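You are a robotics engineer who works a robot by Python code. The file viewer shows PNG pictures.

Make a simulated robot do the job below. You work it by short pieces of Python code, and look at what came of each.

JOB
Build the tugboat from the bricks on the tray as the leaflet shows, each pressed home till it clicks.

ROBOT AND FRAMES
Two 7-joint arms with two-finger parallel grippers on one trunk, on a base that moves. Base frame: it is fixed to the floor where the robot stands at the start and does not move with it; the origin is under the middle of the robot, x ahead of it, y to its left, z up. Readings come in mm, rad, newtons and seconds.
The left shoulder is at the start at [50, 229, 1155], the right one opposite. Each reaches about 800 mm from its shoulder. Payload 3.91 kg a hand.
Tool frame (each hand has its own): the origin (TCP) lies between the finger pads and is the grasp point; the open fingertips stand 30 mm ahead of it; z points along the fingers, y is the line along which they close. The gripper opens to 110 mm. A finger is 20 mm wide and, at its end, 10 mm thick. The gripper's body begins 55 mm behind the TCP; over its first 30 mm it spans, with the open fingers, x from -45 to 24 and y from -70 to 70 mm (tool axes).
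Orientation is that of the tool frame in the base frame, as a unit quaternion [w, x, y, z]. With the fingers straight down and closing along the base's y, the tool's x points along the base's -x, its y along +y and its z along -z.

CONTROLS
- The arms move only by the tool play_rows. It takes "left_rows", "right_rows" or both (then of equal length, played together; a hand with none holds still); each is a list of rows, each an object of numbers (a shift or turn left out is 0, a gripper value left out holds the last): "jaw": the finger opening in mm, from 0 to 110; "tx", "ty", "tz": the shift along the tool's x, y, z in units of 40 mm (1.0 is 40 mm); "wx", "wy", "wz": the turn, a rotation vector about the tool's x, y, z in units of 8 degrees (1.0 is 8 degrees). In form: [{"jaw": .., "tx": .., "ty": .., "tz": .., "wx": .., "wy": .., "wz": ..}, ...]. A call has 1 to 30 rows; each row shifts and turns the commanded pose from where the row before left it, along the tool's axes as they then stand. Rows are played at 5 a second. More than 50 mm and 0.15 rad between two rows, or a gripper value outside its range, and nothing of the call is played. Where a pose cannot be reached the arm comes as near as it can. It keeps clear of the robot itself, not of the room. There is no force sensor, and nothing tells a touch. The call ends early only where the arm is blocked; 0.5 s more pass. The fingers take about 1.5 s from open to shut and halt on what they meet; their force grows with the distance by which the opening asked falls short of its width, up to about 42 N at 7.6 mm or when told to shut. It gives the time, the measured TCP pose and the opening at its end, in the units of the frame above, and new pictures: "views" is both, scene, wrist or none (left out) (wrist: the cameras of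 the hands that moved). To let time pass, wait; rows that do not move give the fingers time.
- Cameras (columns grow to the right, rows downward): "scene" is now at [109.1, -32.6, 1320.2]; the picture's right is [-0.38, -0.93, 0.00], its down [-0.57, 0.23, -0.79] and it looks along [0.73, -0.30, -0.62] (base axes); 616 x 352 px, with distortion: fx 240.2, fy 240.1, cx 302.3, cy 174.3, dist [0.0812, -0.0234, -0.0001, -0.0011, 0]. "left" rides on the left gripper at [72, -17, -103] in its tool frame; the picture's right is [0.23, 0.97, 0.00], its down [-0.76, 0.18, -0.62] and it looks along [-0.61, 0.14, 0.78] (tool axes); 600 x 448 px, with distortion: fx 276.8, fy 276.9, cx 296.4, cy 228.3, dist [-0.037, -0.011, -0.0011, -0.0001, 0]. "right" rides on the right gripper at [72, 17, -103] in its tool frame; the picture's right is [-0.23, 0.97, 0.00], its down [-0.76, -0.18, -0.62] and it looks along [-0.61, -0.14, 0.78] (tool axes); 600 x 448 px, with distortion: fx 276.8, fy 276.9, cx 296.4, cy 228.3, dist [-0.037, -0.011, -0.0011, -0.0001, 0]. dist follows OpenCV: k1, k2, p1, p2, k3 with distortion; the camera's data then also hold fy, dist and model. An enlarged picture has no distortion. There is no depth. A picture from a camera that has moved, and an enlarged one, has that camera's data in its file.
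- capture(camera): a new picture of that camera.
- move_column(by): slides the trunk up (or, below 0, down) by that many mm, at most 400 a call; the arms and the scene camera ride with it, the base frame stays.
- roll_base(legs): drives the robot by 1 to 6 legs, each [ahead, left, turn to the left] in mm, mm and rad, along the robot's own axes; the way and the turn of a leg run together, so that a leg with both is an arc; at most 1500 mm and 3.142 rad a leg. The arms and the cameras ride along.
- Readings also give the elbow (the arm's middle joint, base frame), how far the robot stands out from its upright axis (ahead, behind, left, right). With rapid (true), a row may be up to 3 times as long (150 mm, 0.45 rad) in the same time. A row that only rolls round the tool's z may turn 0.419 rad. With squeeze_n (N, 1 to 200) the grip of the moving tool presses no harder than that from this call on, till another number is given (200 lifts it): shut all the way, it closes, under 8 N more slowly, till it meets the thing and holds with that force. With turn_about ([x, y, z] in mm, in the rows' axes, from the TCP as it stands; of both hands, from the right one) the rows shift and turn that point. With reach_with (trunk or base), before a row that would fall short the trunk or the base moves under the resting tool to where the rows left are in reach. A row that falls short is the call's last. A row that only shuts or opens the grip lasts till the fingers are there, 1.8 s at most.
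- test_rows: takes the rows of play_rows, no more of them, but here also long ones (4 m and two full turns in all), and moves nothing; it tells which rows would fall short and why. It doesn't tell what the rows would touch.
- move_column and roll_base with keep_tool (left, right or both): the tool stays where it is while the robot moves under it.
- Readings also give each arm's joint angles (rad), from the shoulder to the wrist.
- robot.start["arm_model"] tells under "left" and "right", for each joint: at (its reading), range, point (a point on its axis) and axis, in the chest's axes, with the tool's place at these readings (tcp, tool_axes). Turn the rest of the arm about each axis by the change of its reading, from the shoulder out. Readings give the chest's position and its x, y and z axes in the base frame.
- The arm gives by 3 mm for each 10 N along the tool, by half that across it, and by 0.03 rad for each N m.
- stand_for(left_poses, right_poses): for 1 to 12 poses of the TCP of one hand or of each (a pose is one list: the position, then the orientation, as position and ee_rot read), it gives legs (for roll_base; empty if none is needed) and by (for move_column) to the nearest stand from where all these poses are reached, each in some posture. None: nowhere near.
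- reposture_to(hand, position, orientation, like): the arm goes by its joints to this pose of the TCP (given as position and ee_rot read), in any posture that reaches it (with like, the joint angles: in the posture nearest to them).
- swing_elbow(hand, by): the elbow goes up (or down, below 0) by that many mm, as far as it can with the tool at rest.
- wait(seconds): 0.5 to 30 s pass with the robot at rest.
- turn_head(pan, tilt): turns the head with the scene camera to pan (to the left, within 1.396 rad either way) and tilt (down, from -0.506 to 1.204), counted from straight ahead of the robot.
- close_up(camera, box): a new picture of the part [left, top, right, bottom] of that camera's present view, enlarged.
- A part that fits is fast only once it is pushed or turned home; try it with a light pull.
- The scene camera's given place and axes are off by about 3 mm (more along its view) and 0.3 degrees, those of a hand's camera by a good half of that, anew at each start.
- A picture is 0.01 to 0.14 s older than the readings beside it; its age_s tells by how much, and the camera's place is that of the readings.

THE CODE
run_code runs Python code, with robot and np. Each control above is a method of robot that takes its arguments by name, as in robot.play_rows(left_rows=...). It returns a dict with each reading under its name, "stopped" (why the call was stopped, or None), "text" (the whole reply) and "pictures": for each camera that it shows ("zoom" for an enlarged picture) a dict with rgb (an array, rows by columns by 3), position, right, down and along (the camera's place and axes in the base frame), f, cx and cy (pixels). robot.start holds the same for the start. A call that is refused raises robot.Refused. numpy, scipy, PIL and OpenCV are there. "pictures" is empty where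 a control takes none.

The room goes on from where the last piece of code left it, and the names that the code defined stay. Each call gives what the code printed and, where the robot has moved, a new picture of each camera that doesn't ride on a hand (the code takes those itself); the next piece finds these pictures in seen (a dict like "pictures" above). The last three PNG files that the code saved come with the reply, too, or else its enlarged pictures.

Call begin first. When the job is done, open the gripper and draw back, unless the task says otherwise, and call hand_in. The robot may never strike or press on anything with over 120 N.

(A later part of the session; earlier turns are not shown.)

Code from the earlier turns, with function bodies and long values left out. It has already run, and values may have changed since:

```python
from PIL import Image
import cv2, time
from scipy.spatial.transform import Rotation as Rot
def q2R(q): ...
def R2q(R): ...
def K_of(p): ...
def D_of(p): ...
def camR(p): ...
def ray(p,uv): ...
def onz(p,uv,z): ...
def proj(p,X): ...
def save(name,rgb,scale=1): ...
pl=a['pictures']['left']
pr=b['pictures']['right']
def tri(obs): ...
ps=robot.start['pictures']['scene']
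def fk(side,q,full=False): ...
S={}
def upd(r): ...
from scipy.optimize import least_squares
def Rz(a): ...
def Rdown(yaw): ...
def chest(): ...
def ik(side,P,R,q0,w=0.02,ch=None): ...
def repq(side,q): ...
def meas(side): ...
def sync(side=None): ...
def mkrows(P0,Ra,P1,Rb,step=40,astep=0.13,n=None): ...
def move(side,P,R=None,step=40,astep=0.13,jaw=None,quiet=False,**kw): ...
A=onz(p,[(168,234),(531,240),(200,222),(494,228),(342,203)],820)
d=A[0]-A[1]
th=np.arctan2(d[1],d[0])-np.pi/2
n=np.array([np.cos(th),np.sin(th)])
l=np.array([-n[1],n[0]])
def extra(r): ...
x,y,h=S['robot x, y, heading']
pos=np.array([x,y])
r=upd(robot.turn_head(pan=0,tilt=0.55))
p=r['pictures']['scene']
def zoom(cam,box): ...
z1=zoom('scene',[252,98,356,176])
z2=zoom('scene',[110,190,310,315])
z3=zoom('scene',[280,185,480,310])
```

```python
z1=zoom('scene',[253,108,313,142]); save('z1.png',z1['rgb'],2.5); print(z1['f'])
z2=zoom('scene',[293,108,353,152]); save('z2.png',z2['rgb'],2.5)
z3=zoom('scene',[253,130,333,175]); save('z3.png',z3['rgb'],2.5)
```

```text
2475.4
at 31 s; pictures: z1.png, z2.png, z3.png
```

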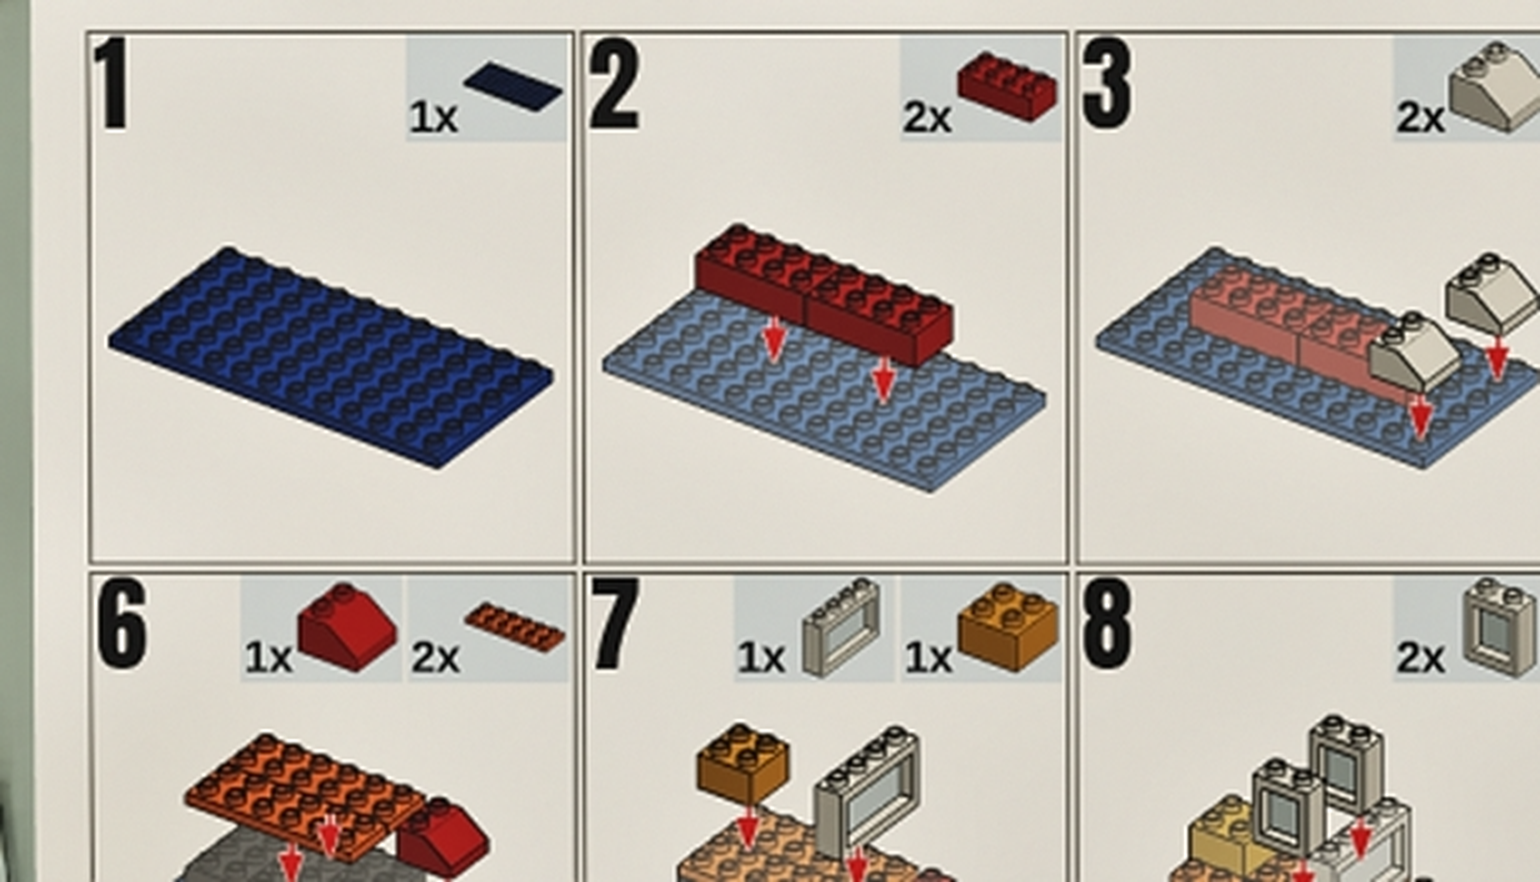

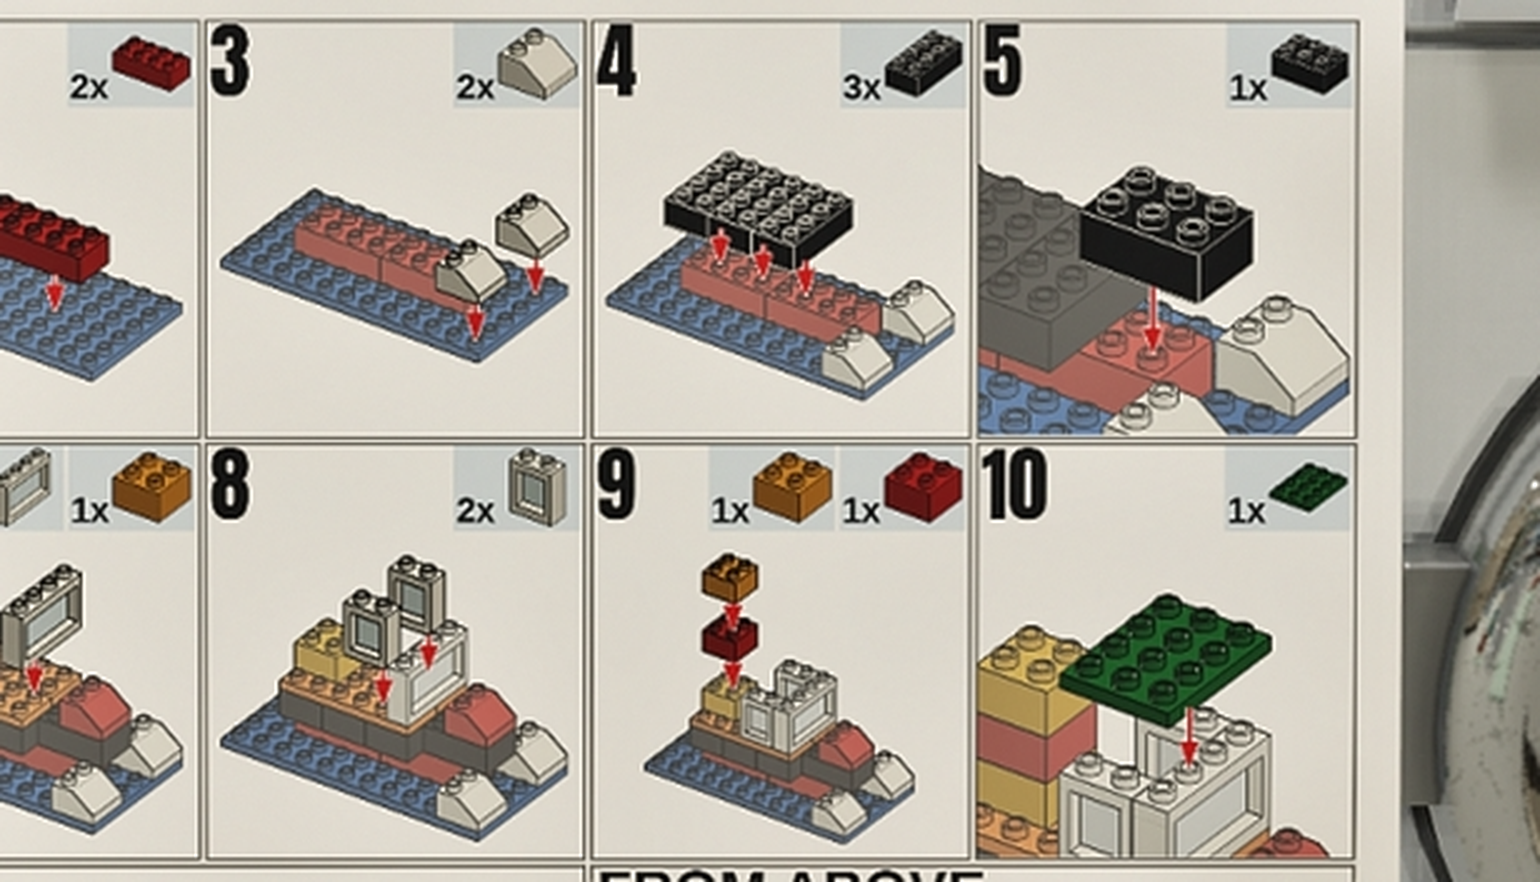

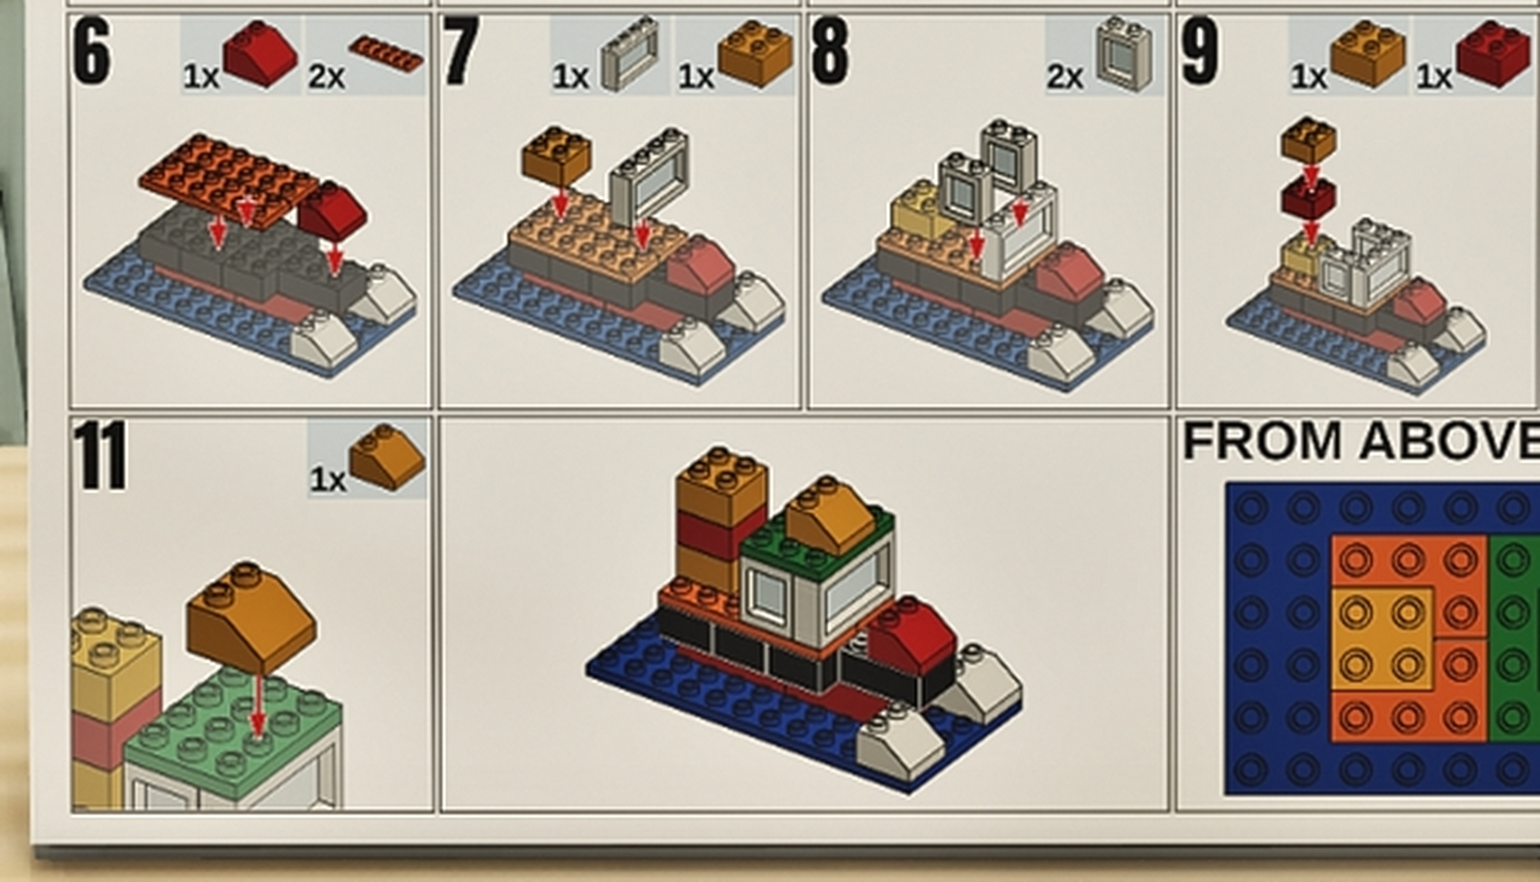

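```python
print('wheels',onz(pr,[(450,36),(425,36),(475,25),(560,16)],40))
p=seen['scene']
th=-0.345; nn=np.array([np.cos(th),np.sin(th),0]); ll=np.array([-nn[1],nn[0],0])
parts0=dict(green=(145,290),redA=(200,252),redB=(231,207),orA=(196,218),bk3=(241,221),ysl=(231,262),y1=(238,279),wsA=(268,217),win4=(277,228),r2=(293,213),y2=(316,225),wsB=(333,211),orB=(342,233),rsl=(388,245),bkA=(371,281),bkB=(423,267),bkC=(405,228),w2A=(406,200),w2B=(423,215),plate=(300,269))
for k,uv in parts0.items():
    X=onz(p,uv,835)[0]; print(k,X[:2].round(),'n,l',round(X@nn),round(X@ll))
c,C=chest(); print('chest n,l',c@nn,c@ll,c[2])
a=robot.capture(camera='left')['pictures']['left']; b=robot.capture(camera='right')['pictures']['right']
save('lr.png',np.hstack([a['rgb'],b['rgb']]))
```

```text
wheels [[263.213  46.242  40.   ]
 [246.608 -39.002  40.   ]
 [245.476 129.696  40.   ]
 [259.715 437.924  40.   ]]
green [686.   6.] n,l 644 237
redA [ 753. -103.] n,l 744 158
redB [ 912. -195.] n,l 924 125
orA [895. -92.] n,l 873 216
bk3 [ 834. -216.] n,l 858 78
ysl [ 693. -174.] n,l 711 71
y1 [ 640. -185.] n,l 665 43
wsA [ 823. -296.] n,l 875 -1
win4 [ 767. -310.] n,l 827 -32
r2 [ 814. -374.] n,l 893 -77
y2 [ 740. -422.] n,l 839 -147
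wsB [ 780. -497.] n,l 902 -204
orB [ 685. -478.] n,l 806 -219
rsl [ 606. -573.] n,l 764 -334
bkA [ 531. -470.] n,l 658 -262
bkB [ 522. -609.] n,l 697 -396
bkC [ 643. -659.] n,l 828 -403
w2A [ 749. -753.] n,l 960 -455
w2B [ 671. -749.] n,l 885 -478
plate [ 615. -327.] n,l 689 -100
chest n,l 189.74984691189985 -103.1025004396623 1160.1
at 31 s; pictures: lr.png
```

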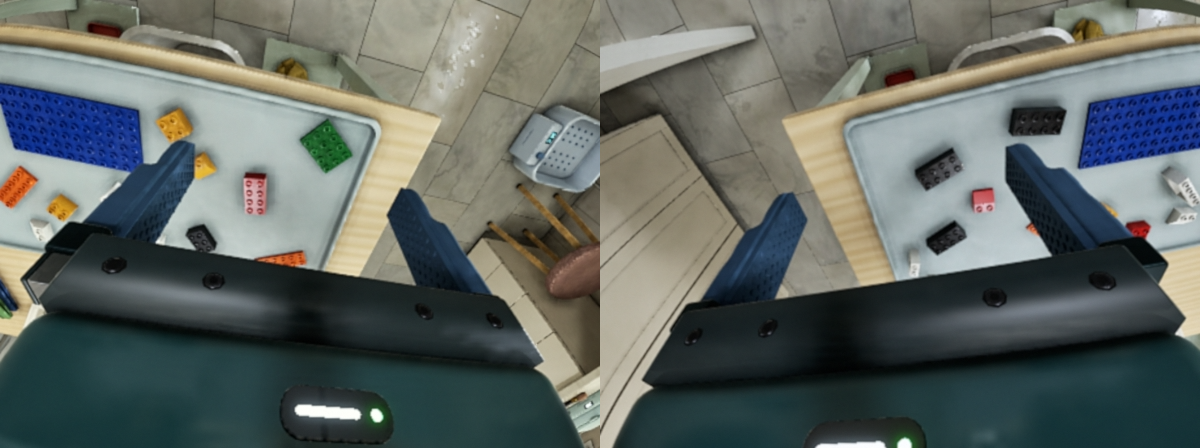

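```python
def nl(X): X=np.array(X); return np.array([X@nn,X@ll,X[2]])
for name,obs in dict(basket=[(ps,(323,289)),(pr,(355,166))],shelfR=[(ps,(373,314)),(pr,(299,129))],shelfL=[(ps,(281,319)),(pl,(251,70))],legR=[(ps,(415,320)),(pr,(241,123))]).items():
    X,e=tri(obs); print(name,nl(X),e)
save('r.png',pr['rgb'],2); save('s.png',ps['rgb'][190:352,150:450],4)
```

```text
basket [ 679.951 -115.894  181.7  ] [array([-0.1, -0.4]), array([ 0. , -0.5])]
shelfR [ 593.068 -341.662  107.49 ] [array([0.1, 0.3]), array([0. , 0.4])]
shelfL [612.154  89.469  45.713] [array([-0.7,  0.5]), array([-1., -0.])]
legR [ 628.498 -582.712  -29.053] [array([-1. , -2.6]), array([-0.2, -2.8])]
at 31 s; pictures: r.png, s.png
```

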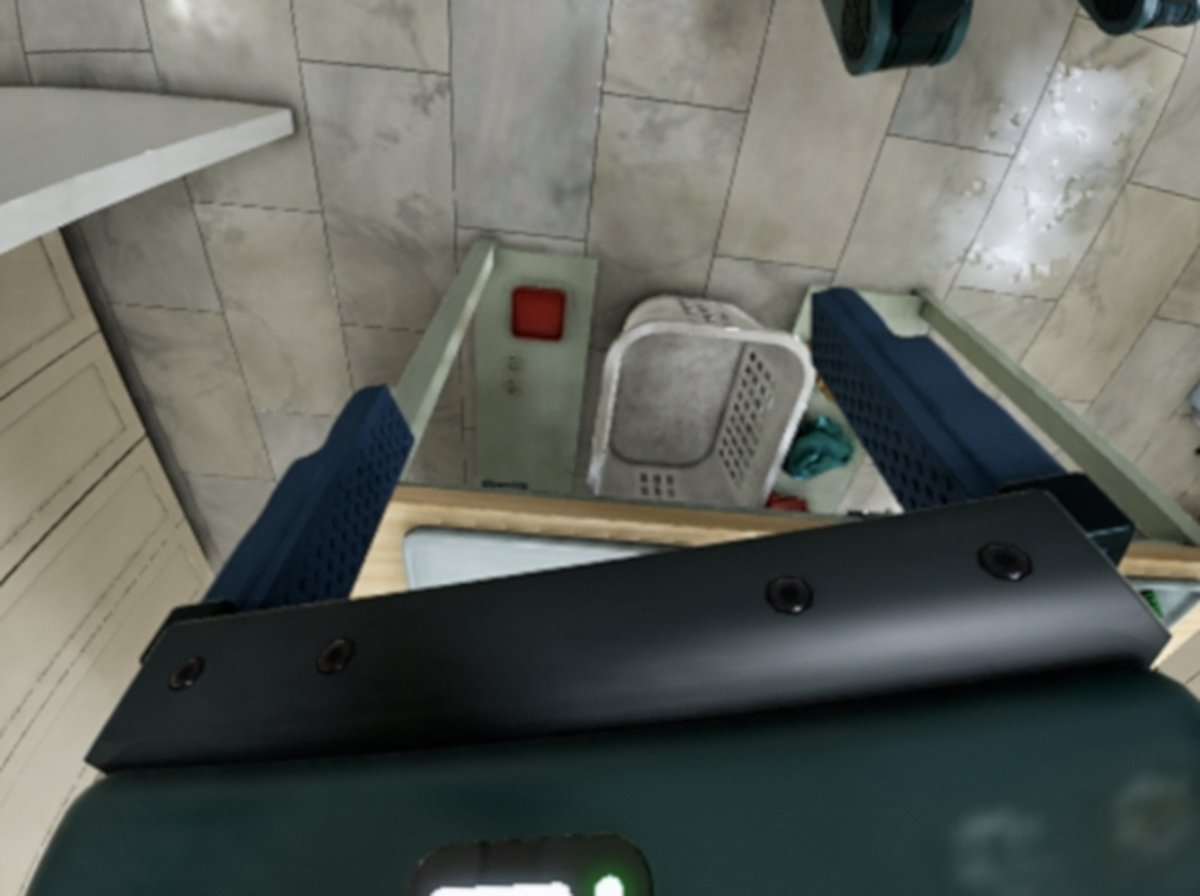

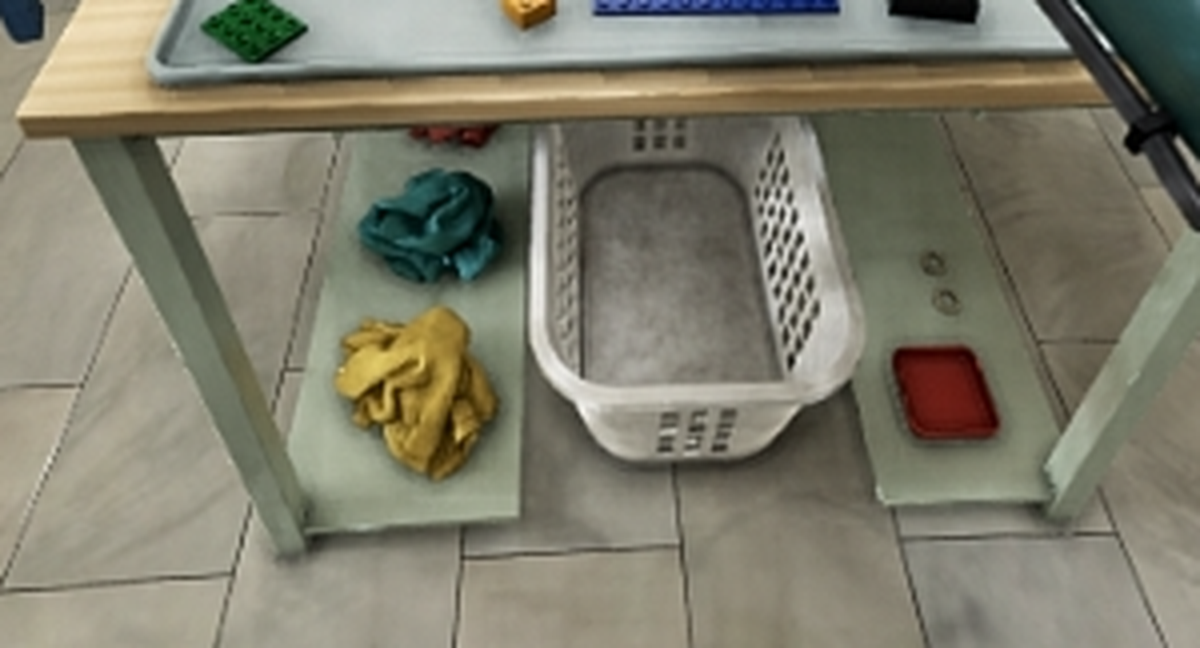

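```python
for e_ in (0.035,0.1,0.2,0.3,0.5,0.8):
    P,R,pts,ax=fk('left',[1.5,0.2,-1.5,e_,-1.4,1.5,0],True); print(e_,np.linalg.norm(pts[5]-pts[1]))
r=upd(robot.roll_base(legs=[[70,0,0]]));print(r['stopped'],extra(r),S['robot x, y, heading'],S['stands out'],nl(chest()[0]))
r=upd(robot.turn_head(pan=0,tilt=0.8))
print(r['text'])
```

```text
0.035 610.5357577575585
0.1 611.1679077574439
0.2 610.8803409183524
0.3 609.0663045011951
0.5 600.8807816174937
0.8 577.390658610792
None [] [205.4, -183.6, -0.351] [449.0, 295.0, 568.0, 577.0] [ 257.2   -103.622 1160.   ]
t: 33.2
left_position: [686.0, -37.7, 1078.7]
left_ee_rot: [0.0, 0.173, 0.985, 0.0]
left_width: 110.2
left_joint angles: [1.798, 1.148, -1.478, 1.957, -1.367, 1.812, -2.304]
left_elbow: [557.4, 221.0, 1195.0]
right_position: [468.6, -631.6, 1085.5]
right_ee_rot: [-0.002, 0.174, 0.985, 0.001]
right_width: 110.0
right_joint angles: [1.545, 1.182, -1.154, 1.92, -1.435, 1.946, -2.377]
right_elbow: [209.1, -726.0, 1163.1]
trunk travel left (down, up): [-379.0, 124.0]
robot x, y, heading: [205.8, -183.7, -0.351]
stands out: [448.0, 295.0, 568.0, 577.0]
chest position: [207.0, -184.5, 1160.0]
chest axes: [[0.9399, -0.3414, 0.0], [0.3414, 0.9399, 0.0], [0.0, 0.0, 1.0]]
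head pan, tilt: [-0.002, 0.801]
at 33 s; pictures: scene
```

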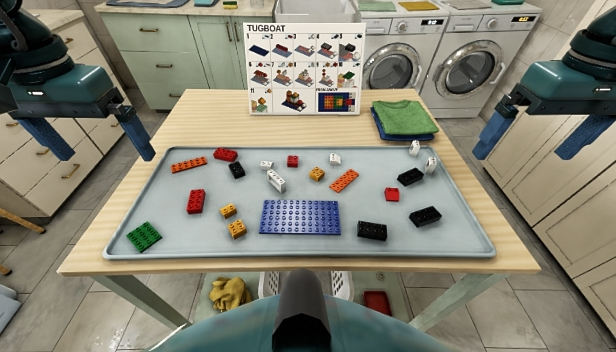

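```python
r=upd(robot.move_column(by=-60));print(r['stopped'],extra(r),S['chest position'])
def W(n_,l_,z): return nn*n_+ll*l_+np.array([0,0,z])
def RD(yaw): return Rdown(th+yaw)
move('right',W(620,-400,1030),RD(-np.pi/2))
move('right',W(600,-330,1030),RD(-np.pi))
b=robot.capture(camera='right')['pictures']['right']; save('r.png',b['rgb'],2); pb=b
```

```text
None [] [206.2, -184.5, 1098.9]
right at [ 447.1 -586.3 1029.1] err [-1.088 -0.188 -0.9  ] rot err [-0.004  0.002 -0.003] w 110.0 q [1.576, 1.189, -1.161, 2.091, -1.354, 1.93, -0.63]
right at [ 453.7 -512.3 1029.7] err [ 0.66   1.173 -0.3  ] rot err [0.    0.    0.003] w 110.0 q [1.716, 1.031, -1.286, 2.183, -1.265, 1.855, 1.203]
at 40 s; pictures: scene, r.png
```

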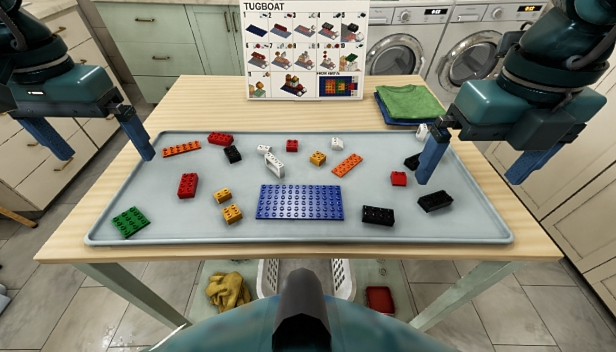

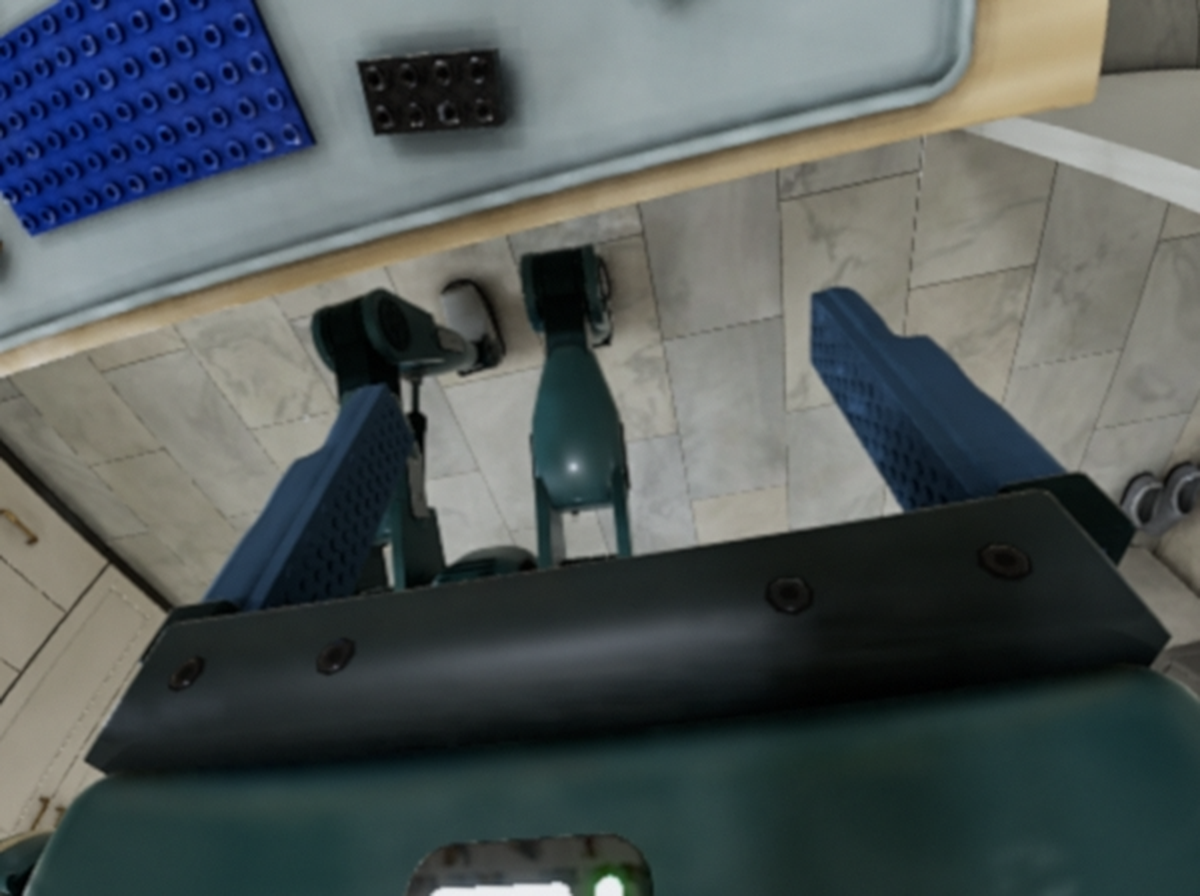

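```python
move('right',W(560,-170,1030),RD(-np.pi))
b=robot.capture(camera='right')['pictures']['right']; save('r.png',b['rgb'],2); pb2=b
```

```text
right at [ 469.2 -350.3 1031.3] err [-0.309 -0.927  1.3  ] rot err [-0.002  0.     0.004] w 110.0 q [1.794, 0.497, -1.34, 2.152, -1.218, 1.74, 1.7]
at 42 s; pictures: scene, r.png
```

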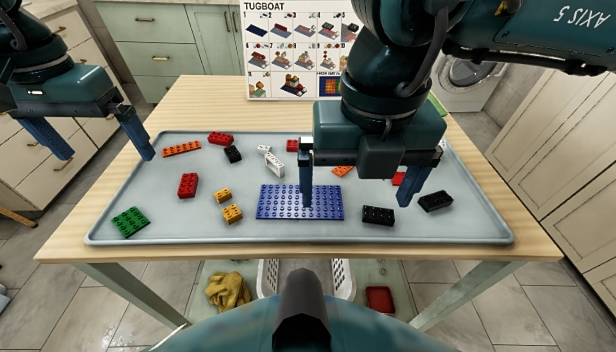

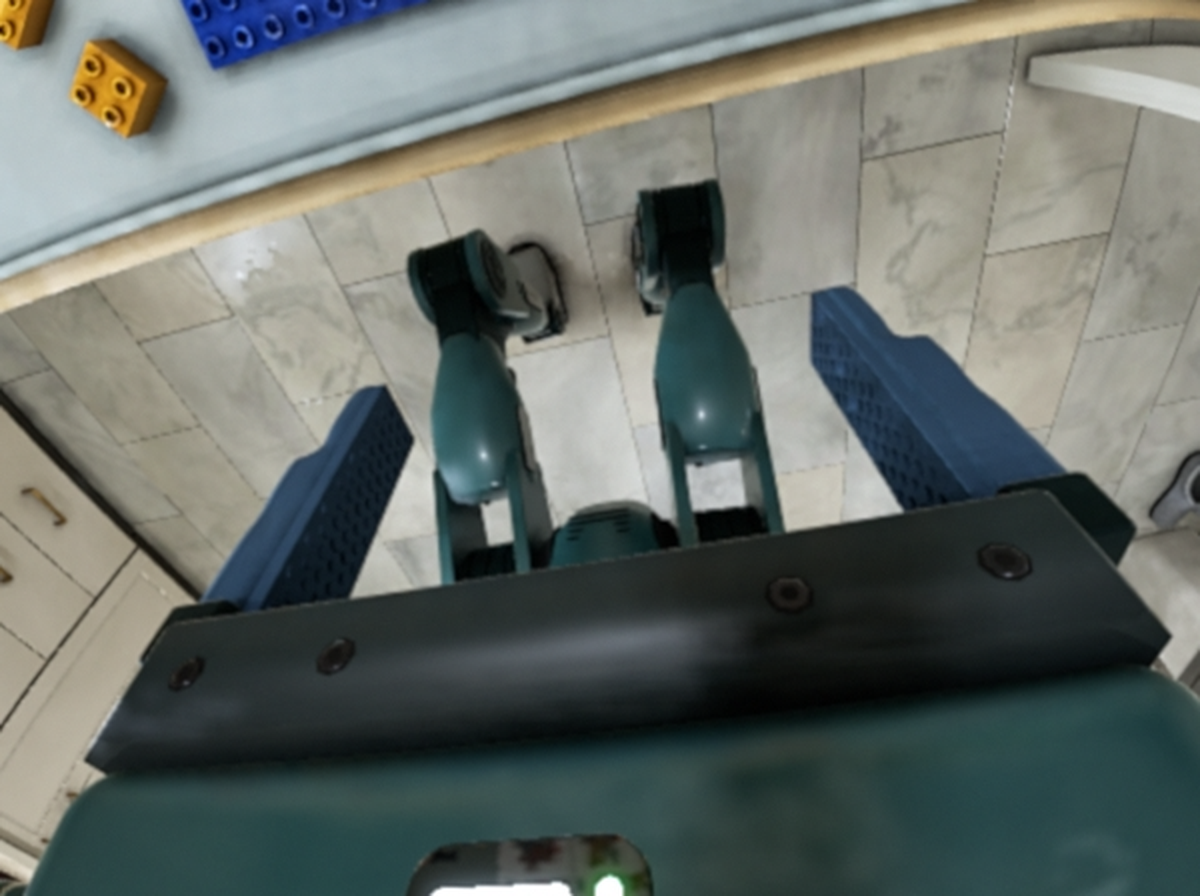

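```python
for name,obs in dict(kneeR=[(pb,(279,125)),(pb2,(339.5,93))],kneeRc=[(pb,(295,123)),(pb2,(358,90))],toeL=[(pb,(231,140)),(pb2,(263,121))],pelvis=[(pb,(245,274)),(pb2,(303,251))]).items():
    X,e=tri(obs); print(name,nl(X),e)
```

```text
kneeR [ 462.606 -253.229  435.28 ] [array([-0.1, -0.2]), array([0.1, 0.2])]
kneeRc [ 462.883 -294.268  449.092] [array([-0.1, -0.3]), array([0.1, 0.3])]
toeL [316.31   21.359 -11.491] [array([-0.4, -0.7]), array([0.4, 0.7])]
pelvis [ 196.903 -104.237  663.539] [array([-0.2, -0.6]), array([0.3, 0.7])]
at 42 s; pictures: none, as the robot has not moved
```

```python
r=upd(robot.roll_base(legs=[[55,0,0]]));print(r['stopped'],extra(r),S['robot x, y, heading'],S['stands out'],nl(chest()[0]))
move('right',W(689,-110,920),RD(-np.pi/2))
b=robot.capture(camera='right')['pictures']['right']; save('r.png',b['rgb'],2)
z=zoom('right',[200,60,400,260]); save('z.png',z['rgb'],2); print({k:v for k,v in z.items() if k!='rgb'},z['rgb'].shape)
print({k:v for k,v in b.items() if k!='rgb'}); print(S)
```

```text
None [] [258.1, -203.9, -0.351] [448.0, 295.0, 567.0, 422.0] [ 312.697 -104.292 1098.3  ]
right at [ 609.4 -336.7  920.7] err [-1.799 -0.164  0.7  ] rot err [0.    0.003 0.004] w 110.0 q [1.522, 0.309, -1.484, 1.864, -1.592, 1.655, -0.026]
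{'position': array([ 650.4, -275.9, 1023.5]), 'right': array([ 0.842, -0.539, -0.004]), 'down': array([-0.419, -0.66 ,  0.624]), 'along': array([-0.339, -0.524, -0.782]), 'f': 607.2, 'cx': 291.7, 'cy': 376.7, 'age_s': 0.083} (447, 600, 3)
{'position': array([ 650.4, -275.9, 1023.5]), 'right': array([ 0.842, -0.539, -0.004]), 'down': array([-0.419, -0.66 ,  0.624]), 'along': array([-0.339, -0.524, -0.782]), 'f': 276.8, 'cx': 296.4, 'cy': 228.3, 'fy': 276.9, 'dist': array([-0.037, -0.011, -0.001, -0.   ,  0.   ]), 'model': 'radial', 'age_s': 0.083}
{'stopped': None, 't': 46.2, 'left_position': [736.9, -57.1, 1020.6], 'left_ee_rot': [0.0, 0.173, 0.985, 0.0], 'left_width': 110.2, 'left_joint angles': [1.803, 1.148, -1.48, 1.957, -1.365, 1.812, -2.304], 'left_elbow': [612.1, 202.1, 1133.7], 'right_position': [609.4, -336.7, 920.7], 'right_ee_rot': [-0.001, 0.817, 0.577, -0.001], 'right_width': 110.0, 'right_joint angles': [1.522, 0.309, -1.484, 1.864, -1.592, 1.655, -0.026], 'right_elbow': [484.7, -609.1, 1084.6], 'trunk travel left (down, up)': [-319.0, 184.0], 'robot x, y, heading': [258.4, -204.0, -0.351], 'stands out': [448.0, 295.0, 568.0, 357.0], 'chest position': [259.2, -203.9, 1098.4], 'chest axes': [[0.9399, -0.3414, 0.0], [0.3414, 0.9399, -0.0001], [0.0, 0.0, 1.0]], 'head pan, tilt': [-0.002, 0.801], 'right hand out of reach, approached as far as the arm can': 'row 1', "right joints allow a turn about the tool's z of": [2.967, -2.967], "left joints allow a turn about the tool's z of": [0.698, -5.236]}
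at 46 s; pictures: scene, r.png, z.png
```

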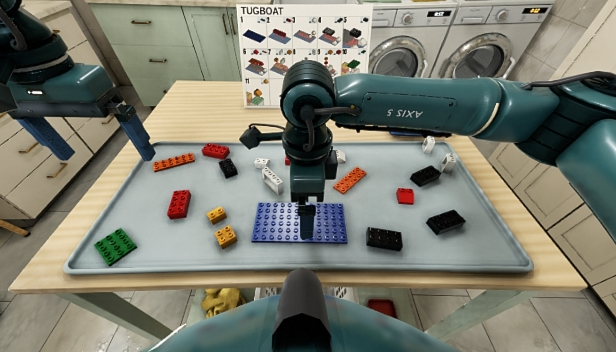

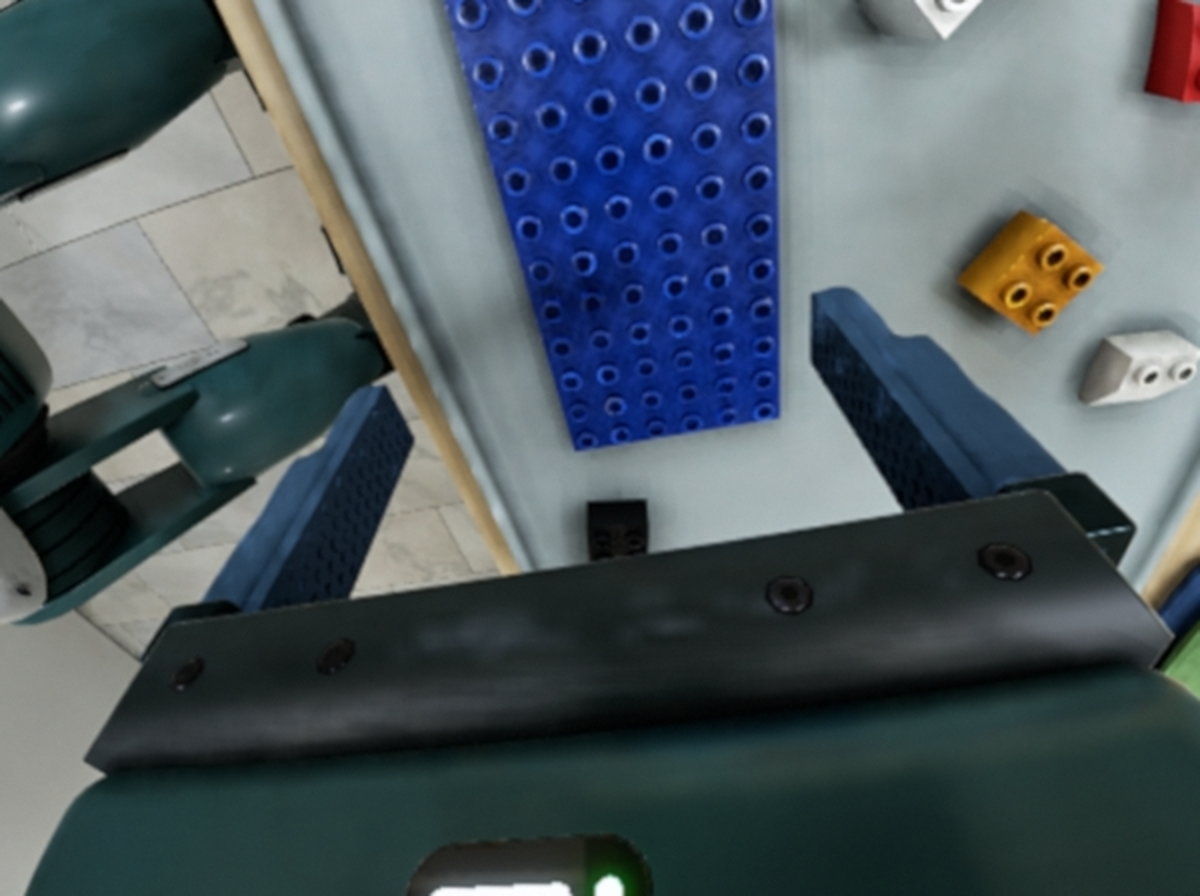

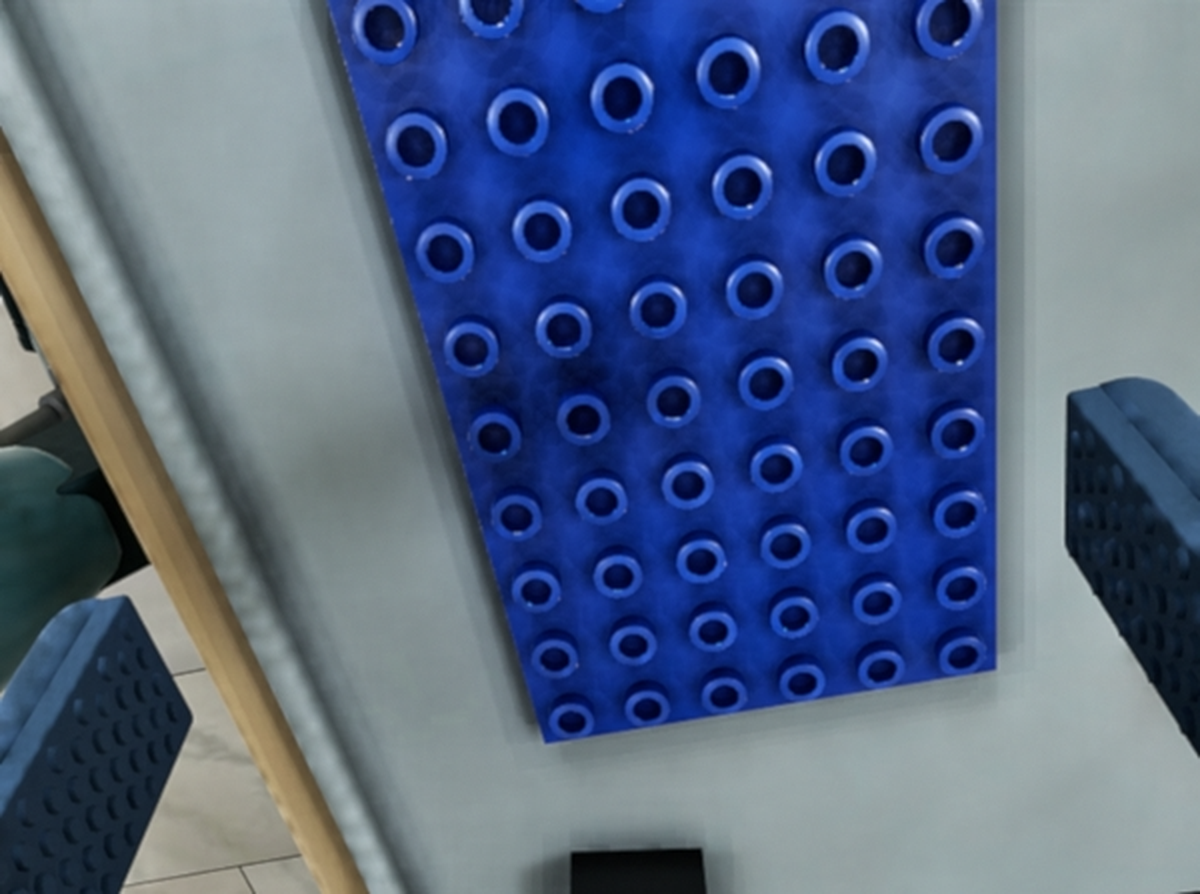

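```python
from scipy.ndimage import map_coordinates, gaussian_filter
def T_(R,t): T=np.eye(4);T[:3,:3]=R;T[:3,3]=t;return T
def inv(T): return T_(T[:3,:3].T,-T[:3,:3].T@T[:3,3])
def ap(T,X): return np.asarray(X,float)@T[:3,:3].T+T[:3,3]
def dT(v): return T_(Rot.from_rotvec(v[3:6]).as_matrix(),v[:3])
def v6(T): return np.r_[T[:3,3],Rot.from_matrix(T[:3,:3]).as_rotvec()]
def Tcam(p): return T_(camR(p),np.array(p['position'],float))
def pj(p,Xc): return np.c_[p['f']*Xc[:,0]/Xc[:,2]+p['cx'],p['f']*Xc[:,1]/Xc[:,2]+p['cy']]
PITCH=16.0; HS=4.4; RH=2.9; RO=4.7
def circ(cs,r,n=24):
    a=(np.arange(n)+.5)*2*np.pi/n; o=np.c_[np.cos(a),np.sin(a),0*a]
    cs=np.array(cs,float).reshape(-1,3)
    return (cs[:,None]+r*o[None]).reshape(-1,3),np.tile(o,(len(cs),1)),np.repeat(np.arange(len(cs)),n)
def prep(p,sig=0.8):
    if '_g' not in p:
        im=p['rgb'].astype(float); p['_c']=np.stack([gaussian_filter(im[...,k],sig) for k in range(3)],-1)
        p['_g']=p['_c'].mean(-1)
    return p
def search(p,Tco,X,O,wmm,pol,img=None):
    # X model points, O outward directions (model frame); returns edge points, image normals, strength
    prep(p); Xc=ap(Tco,X); uv=pj(p,Xc); Oc=O@Tco[:3,:3].T
    d=(pj(p,Xc+0.1*Oc)-uv)/0.1
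    s=np.arange(-wmm,wmm+1e-6,wmm/16)
    q=uv[:,None]+s[None,:,None]*d[:,None]
    h,w=p['_g'].shape
    ok=(q[...,0].min(1)>1)&(q[...,0].max(1)<w-2)&(q[...,1].min(1)>1)&(q[...,1].max(1)<h-2)&(Xc[:,2]>10)
    if pol!=0:
        v=map_coordinates(p['_g'] if img is None else img,[q[...,1],q[...,0]],order=1,mode='nearest'); g=np.gradient(v,s,axis=1)*pol
    else:
        g=np.sqrt(sum(np.gradient(map_coordinates(p['_c'][...,k],[q[...,1],q[...,0]],order=1,mode='nearest'),s,axis=1)**2 for k in range(3))/3)
    g=gaussian_filter(g,(0,1.0),mode='nearest')
    k=g.argmax(1); ok&=(k>0)&(k<len(s)-1); k=np.clip(k,1,len(s)-2); i=np.arange(len(k))
    a,b,c=g[i,k-1],g[i,k],g[i,k+1]; off=s[k]+(s[1]-s[0])*0.5*(a-c)/np.minimum(a-2*b+c,-1e-9)
    return uv+off[:,None]*d,d,b,ok,off
def overlay(p,items,name=None,sc=2,gain=1.0,gam=1.0):
    im=p['rgb'].astype(float)
    im=np.clip(255*(np.clip(im*gain,0,255)/255)**gam,0,255).astype(np.uint8)
    im=np.ascontiguousarray(cv2.resize(im,None,fx=sc,fy=sc,interpolation=cv2.INTER_CUBIC))
    for uv,col in items:
        for u,v in uv:
            if abs(u)<5000 and abs(v)<5000: cv2.circle(im,(int(round(((u+.5)*sc-.5)*16)),int(round(((v+.5)*sc-.5)*16))),14,col,-1,cv2.LINE_AA,4)
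    if name: Image.fromarray(im).save(name)
    return im
PST=np.array([[(c-5.5)*PITCH,(r_-2.5)*PITCH,HS] for c in range(12) for r_ in range(6)])
# first guess from four studs
ids=[(11,0),(11,5),(4,0),(4,5)]; px=np.array([(571,719),(962,654),(416,145),(951,139)])/2
px[2]=np.array((416,145))/2; px[3]=np.array((951,139))/2
px[3]=np.array((948,24))/2
obj=np.array([PST[c*6+r_] for c,r_ in ids])
ok,rv,tv=cv2.solvePnP(obj,px,K_of(z),None,flags=cv2.SOLVEPNP_IPPE)
Tco=T_(cv2.Rodrigues(rv)[0],tv.ravel()); Tw=Tcam(z)@Tco; print(nl(Tw[:3,3]),Rot.from_matrix(Tw[:3,:3]).as_rotvec())
X,O,I=circ(PST,RH)
overlay(z,[(pj(z,ap(Tco,X)),(255,255,0))],'z.png')
```

```text
[ 709.563 -100.658  816.216] [ 0.008 -0.005 -1.932]
at 46 s; pictures: z.png
```

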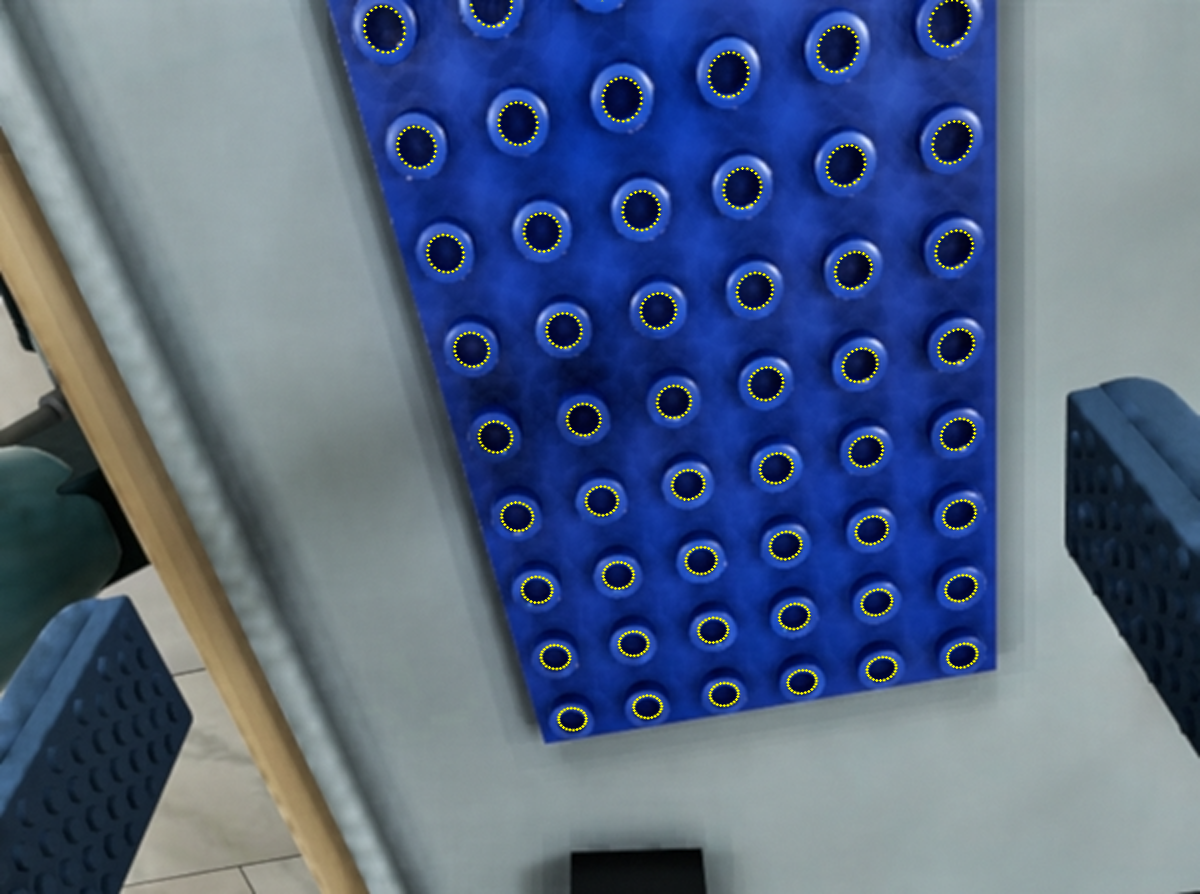

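```python
def fitpose(views,feats,T0,sig=(50,50,50,1,1,1),ws=(1.6,1.0,0.6,0.5),Tprior=None,minS=6,verbose=False,maskf=None):
    # views: [(pic,Tcam<-ref)], feats: [dict(X,O,pol,bias)], T0: object in ref
    T=T0.copy(); Tp=T0 if Tprior is None else Tprior; nb=len(feats); bias=np.zeros(nb)
    for wmm in ws:
        obs=[]
        for p,Tc in views:
            for j,F in enumerate(feats):
                X=F['X']+bias[j]*F['O']
                e,d,st,ok,off=search(p,Tc@T,X,F['O'],wmm,F['pol'])
                if maskf is not None: ok&=maskf(p,Tc@T,X,F)
                if 'vis' in F: ok&=F['vis'](p,Tc@T,X)
                ok&=st>F.get('minS',minS)
                if ok.sum()==0: continue
                Xc=ap(Tc@T,X); tg=np.cross(F['O'],[0,0,1.]) if 'G' not in F else F['G']
                ti=pj(p,Xc+0.1*tg@(Tc@T)[:3,:3].T)-pj(p,Xc); nrm=np.c_[ti[:,1],-ti[:,0]]; nrm/=np.linalg.norm(nrm,axis=1,keepdims=True)+1e-12
                obs.append((p,Tc,j,F['X'][ok],F['O'][ok],e[ok],nrm[ok],Xc[ok,2]/p['f']*F.get('w',1)))
        if not obs: return T,dict(n=0,rms=9,obs=[],bias=bias)
        def res(x):
            Tn=T@dT(x[:6]); out=[]
            for p,Tc,j,X,O,e,nrm,sc in obs:
                out.append(((pj(p,ap(Tc@Tn,X+x[6+j]*O))-e)*nrm).sum(1)*sc)
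            return np.concatenate(out)
        bs=np.array([F.get('bias',0.3) for F in feats])
        def full(x):
            r_=res(x)/0.1; r_=np.sign(r_)*np.sqrt(2*np.log1p(r_*r_/2)*1.0)
            return np.r_[r_,v6(inv(Tp)@T@dT(x[:6]))/np.array(sig)*3,x[6:]/bs*3]
        s=least_squares(full,np.r_[np.zeros(6),bias],x_scale=np.r_[1,1,1,.02,.02,.02,np.ones(nb)],max_nfev=25)
        r_=res(s.x); T=T@dT(s.x[:6]); bias=s.x[6:]
    info=dict(n=len(r_),inl=float((abs(r_)<0.2).mean()),rms=float(1.48*np.median(abs(r_))),bias=bias,obs=obs)
    try: info['sd']=np.sqrt(np.diag(np.linalg.inv(s.jac.T@s.jac)))[:6]*3
    except Exception: pass
    return T,info
def holes(cs,n=16):
    X,O,I=circ(cs,RH,n); return dict(X=X,O=O,pol=1,bias=0.4,I=I)
FP=[holes(PST)]
T1,info=fitpose([(z,np.eye(4))],FP,Tco); print({k:v for k,v in info.items() if k!='obs'})
Twp=Tcam(z)@T1; print(nl(Twp[:3,3]),Rot.from_matrix(Twp[:3,:3]).as_rotvec())
def Ttool(side): P,R=meas(side); return T_(R,P)
def boxfor(side,Xw,margin=8,cam=None):
    p=cam if cam is not None else robot.capture(camera=side)['pictures'][side]
    uv=proj(p,Xw); h,w=p['rgb'].shape[:2]
    return [max(0,uv[:,0].min()-margin),max(0,uv[:,1].min()-margin),min(w,uv[:,0].max()+margin),min(h,uv[:,1].max()+margin)]
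CAL={'left':[],'right':[]}
def calview(side):
    global Twp
    bx=boxfor(side,ap(Twp,PST)); bx[3]=min(bx[3],260)
    zz=zoom(side,bx); T0=inv(Tcam(zz))@Twp
    T,info=fitpose([(zz,np.eye(4))],FP,T0,ws=(4,3,2,1,0.6,0.5),minS=10)
    CAL[side].append(dict(Tt=Ttool(side),Tc=Tcam(zz),Tco=T,p=zz,q=S[side+'_joint angles'],chest=chest()))
    Tw=Tcam(zz)@T; print('   n',info['n'],'inl %.2f rms %.3f'%(info['inl'],info['rms']),info['bias'],nl(Tw[:3,3]),Rot.from_matrix(Tw[:3,:3]@Rz(-th+np.pi/2)).as_rotvec())
    return zz,T
calview('right')
for (n_,l_,z_,yaw) in [(709,-130,900,-np.pi/2),(709,-150,960,-np.pi/2),(700,-120,930,-np.pi/2-0.6),(690,-100,920,-np.pi),(709,-80,920,-1.5*np.pi+0.1),(720,-100,920,-np.pi),(720,-110,930,-0.8),(730,-100,920,0)]:
    move('right',W(n_,l_,z_),RD(yaw),quiet=True); calview('right')
```

```text
{'n': 781, 'inl': 0.9359795134443022, 'rms': 0.0970111716608037, 'bias': array([-0.004]), 'sd': array([0.052, 0.022, 0.152, 0.002, 0.002, 0.   ])}
[ 709.534 -100.45   816.651] [-0.003 -0.002 -1.932]
   n 959 inl 0.88 rms 0.109 [0.004] [ 709.52  -100.489  816.607] [-0.004  0.002 -0.017]
   n 884 inl 0.90 rms 0.110 [0.01] [ 709.999 -100.698  818.073] [-0.004  0.001 -0.016]
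   n 781 inl 0.95 rms 0.084 [0.019] [709.599 -99.088 816.595] [-0.002  0.002 -0.017]
   n 1049 inl 0.91 rms 0.104 [0.008] [ 708.864 -100.892  817.544] [-0.002  0.003 -0.016]
   n 1142 inl 0.94 rms 0.087 [0.023] [ 709.674 -100.71   815.766] [ 0.001  0.002 -0.015]
   n 948 inl 0.91 rms 0.102 [0.022] [707.339 -98.348 817.772] [ 0.005 -0.003 -0.021]
   n 1103 inl 0.95 rms 0.094 [0.017] [ 709.027 -100.046  818.964] [ 0.001  0.004 -0.01 ]
   n 1031 inl 0.87 rms 0.115 [0.013] [709.055 -98.07  817.454] [-0.003  0.    -0.009]
   n 1121 inl 0.93 rms 0.094 [0.035] [708.319 -99.263 817.259] [-0.002 -0.003 -0.014]
at 63 s; pictures: scene, 078_zoom.png, 081_zoom.png, 084_zoom.png
```

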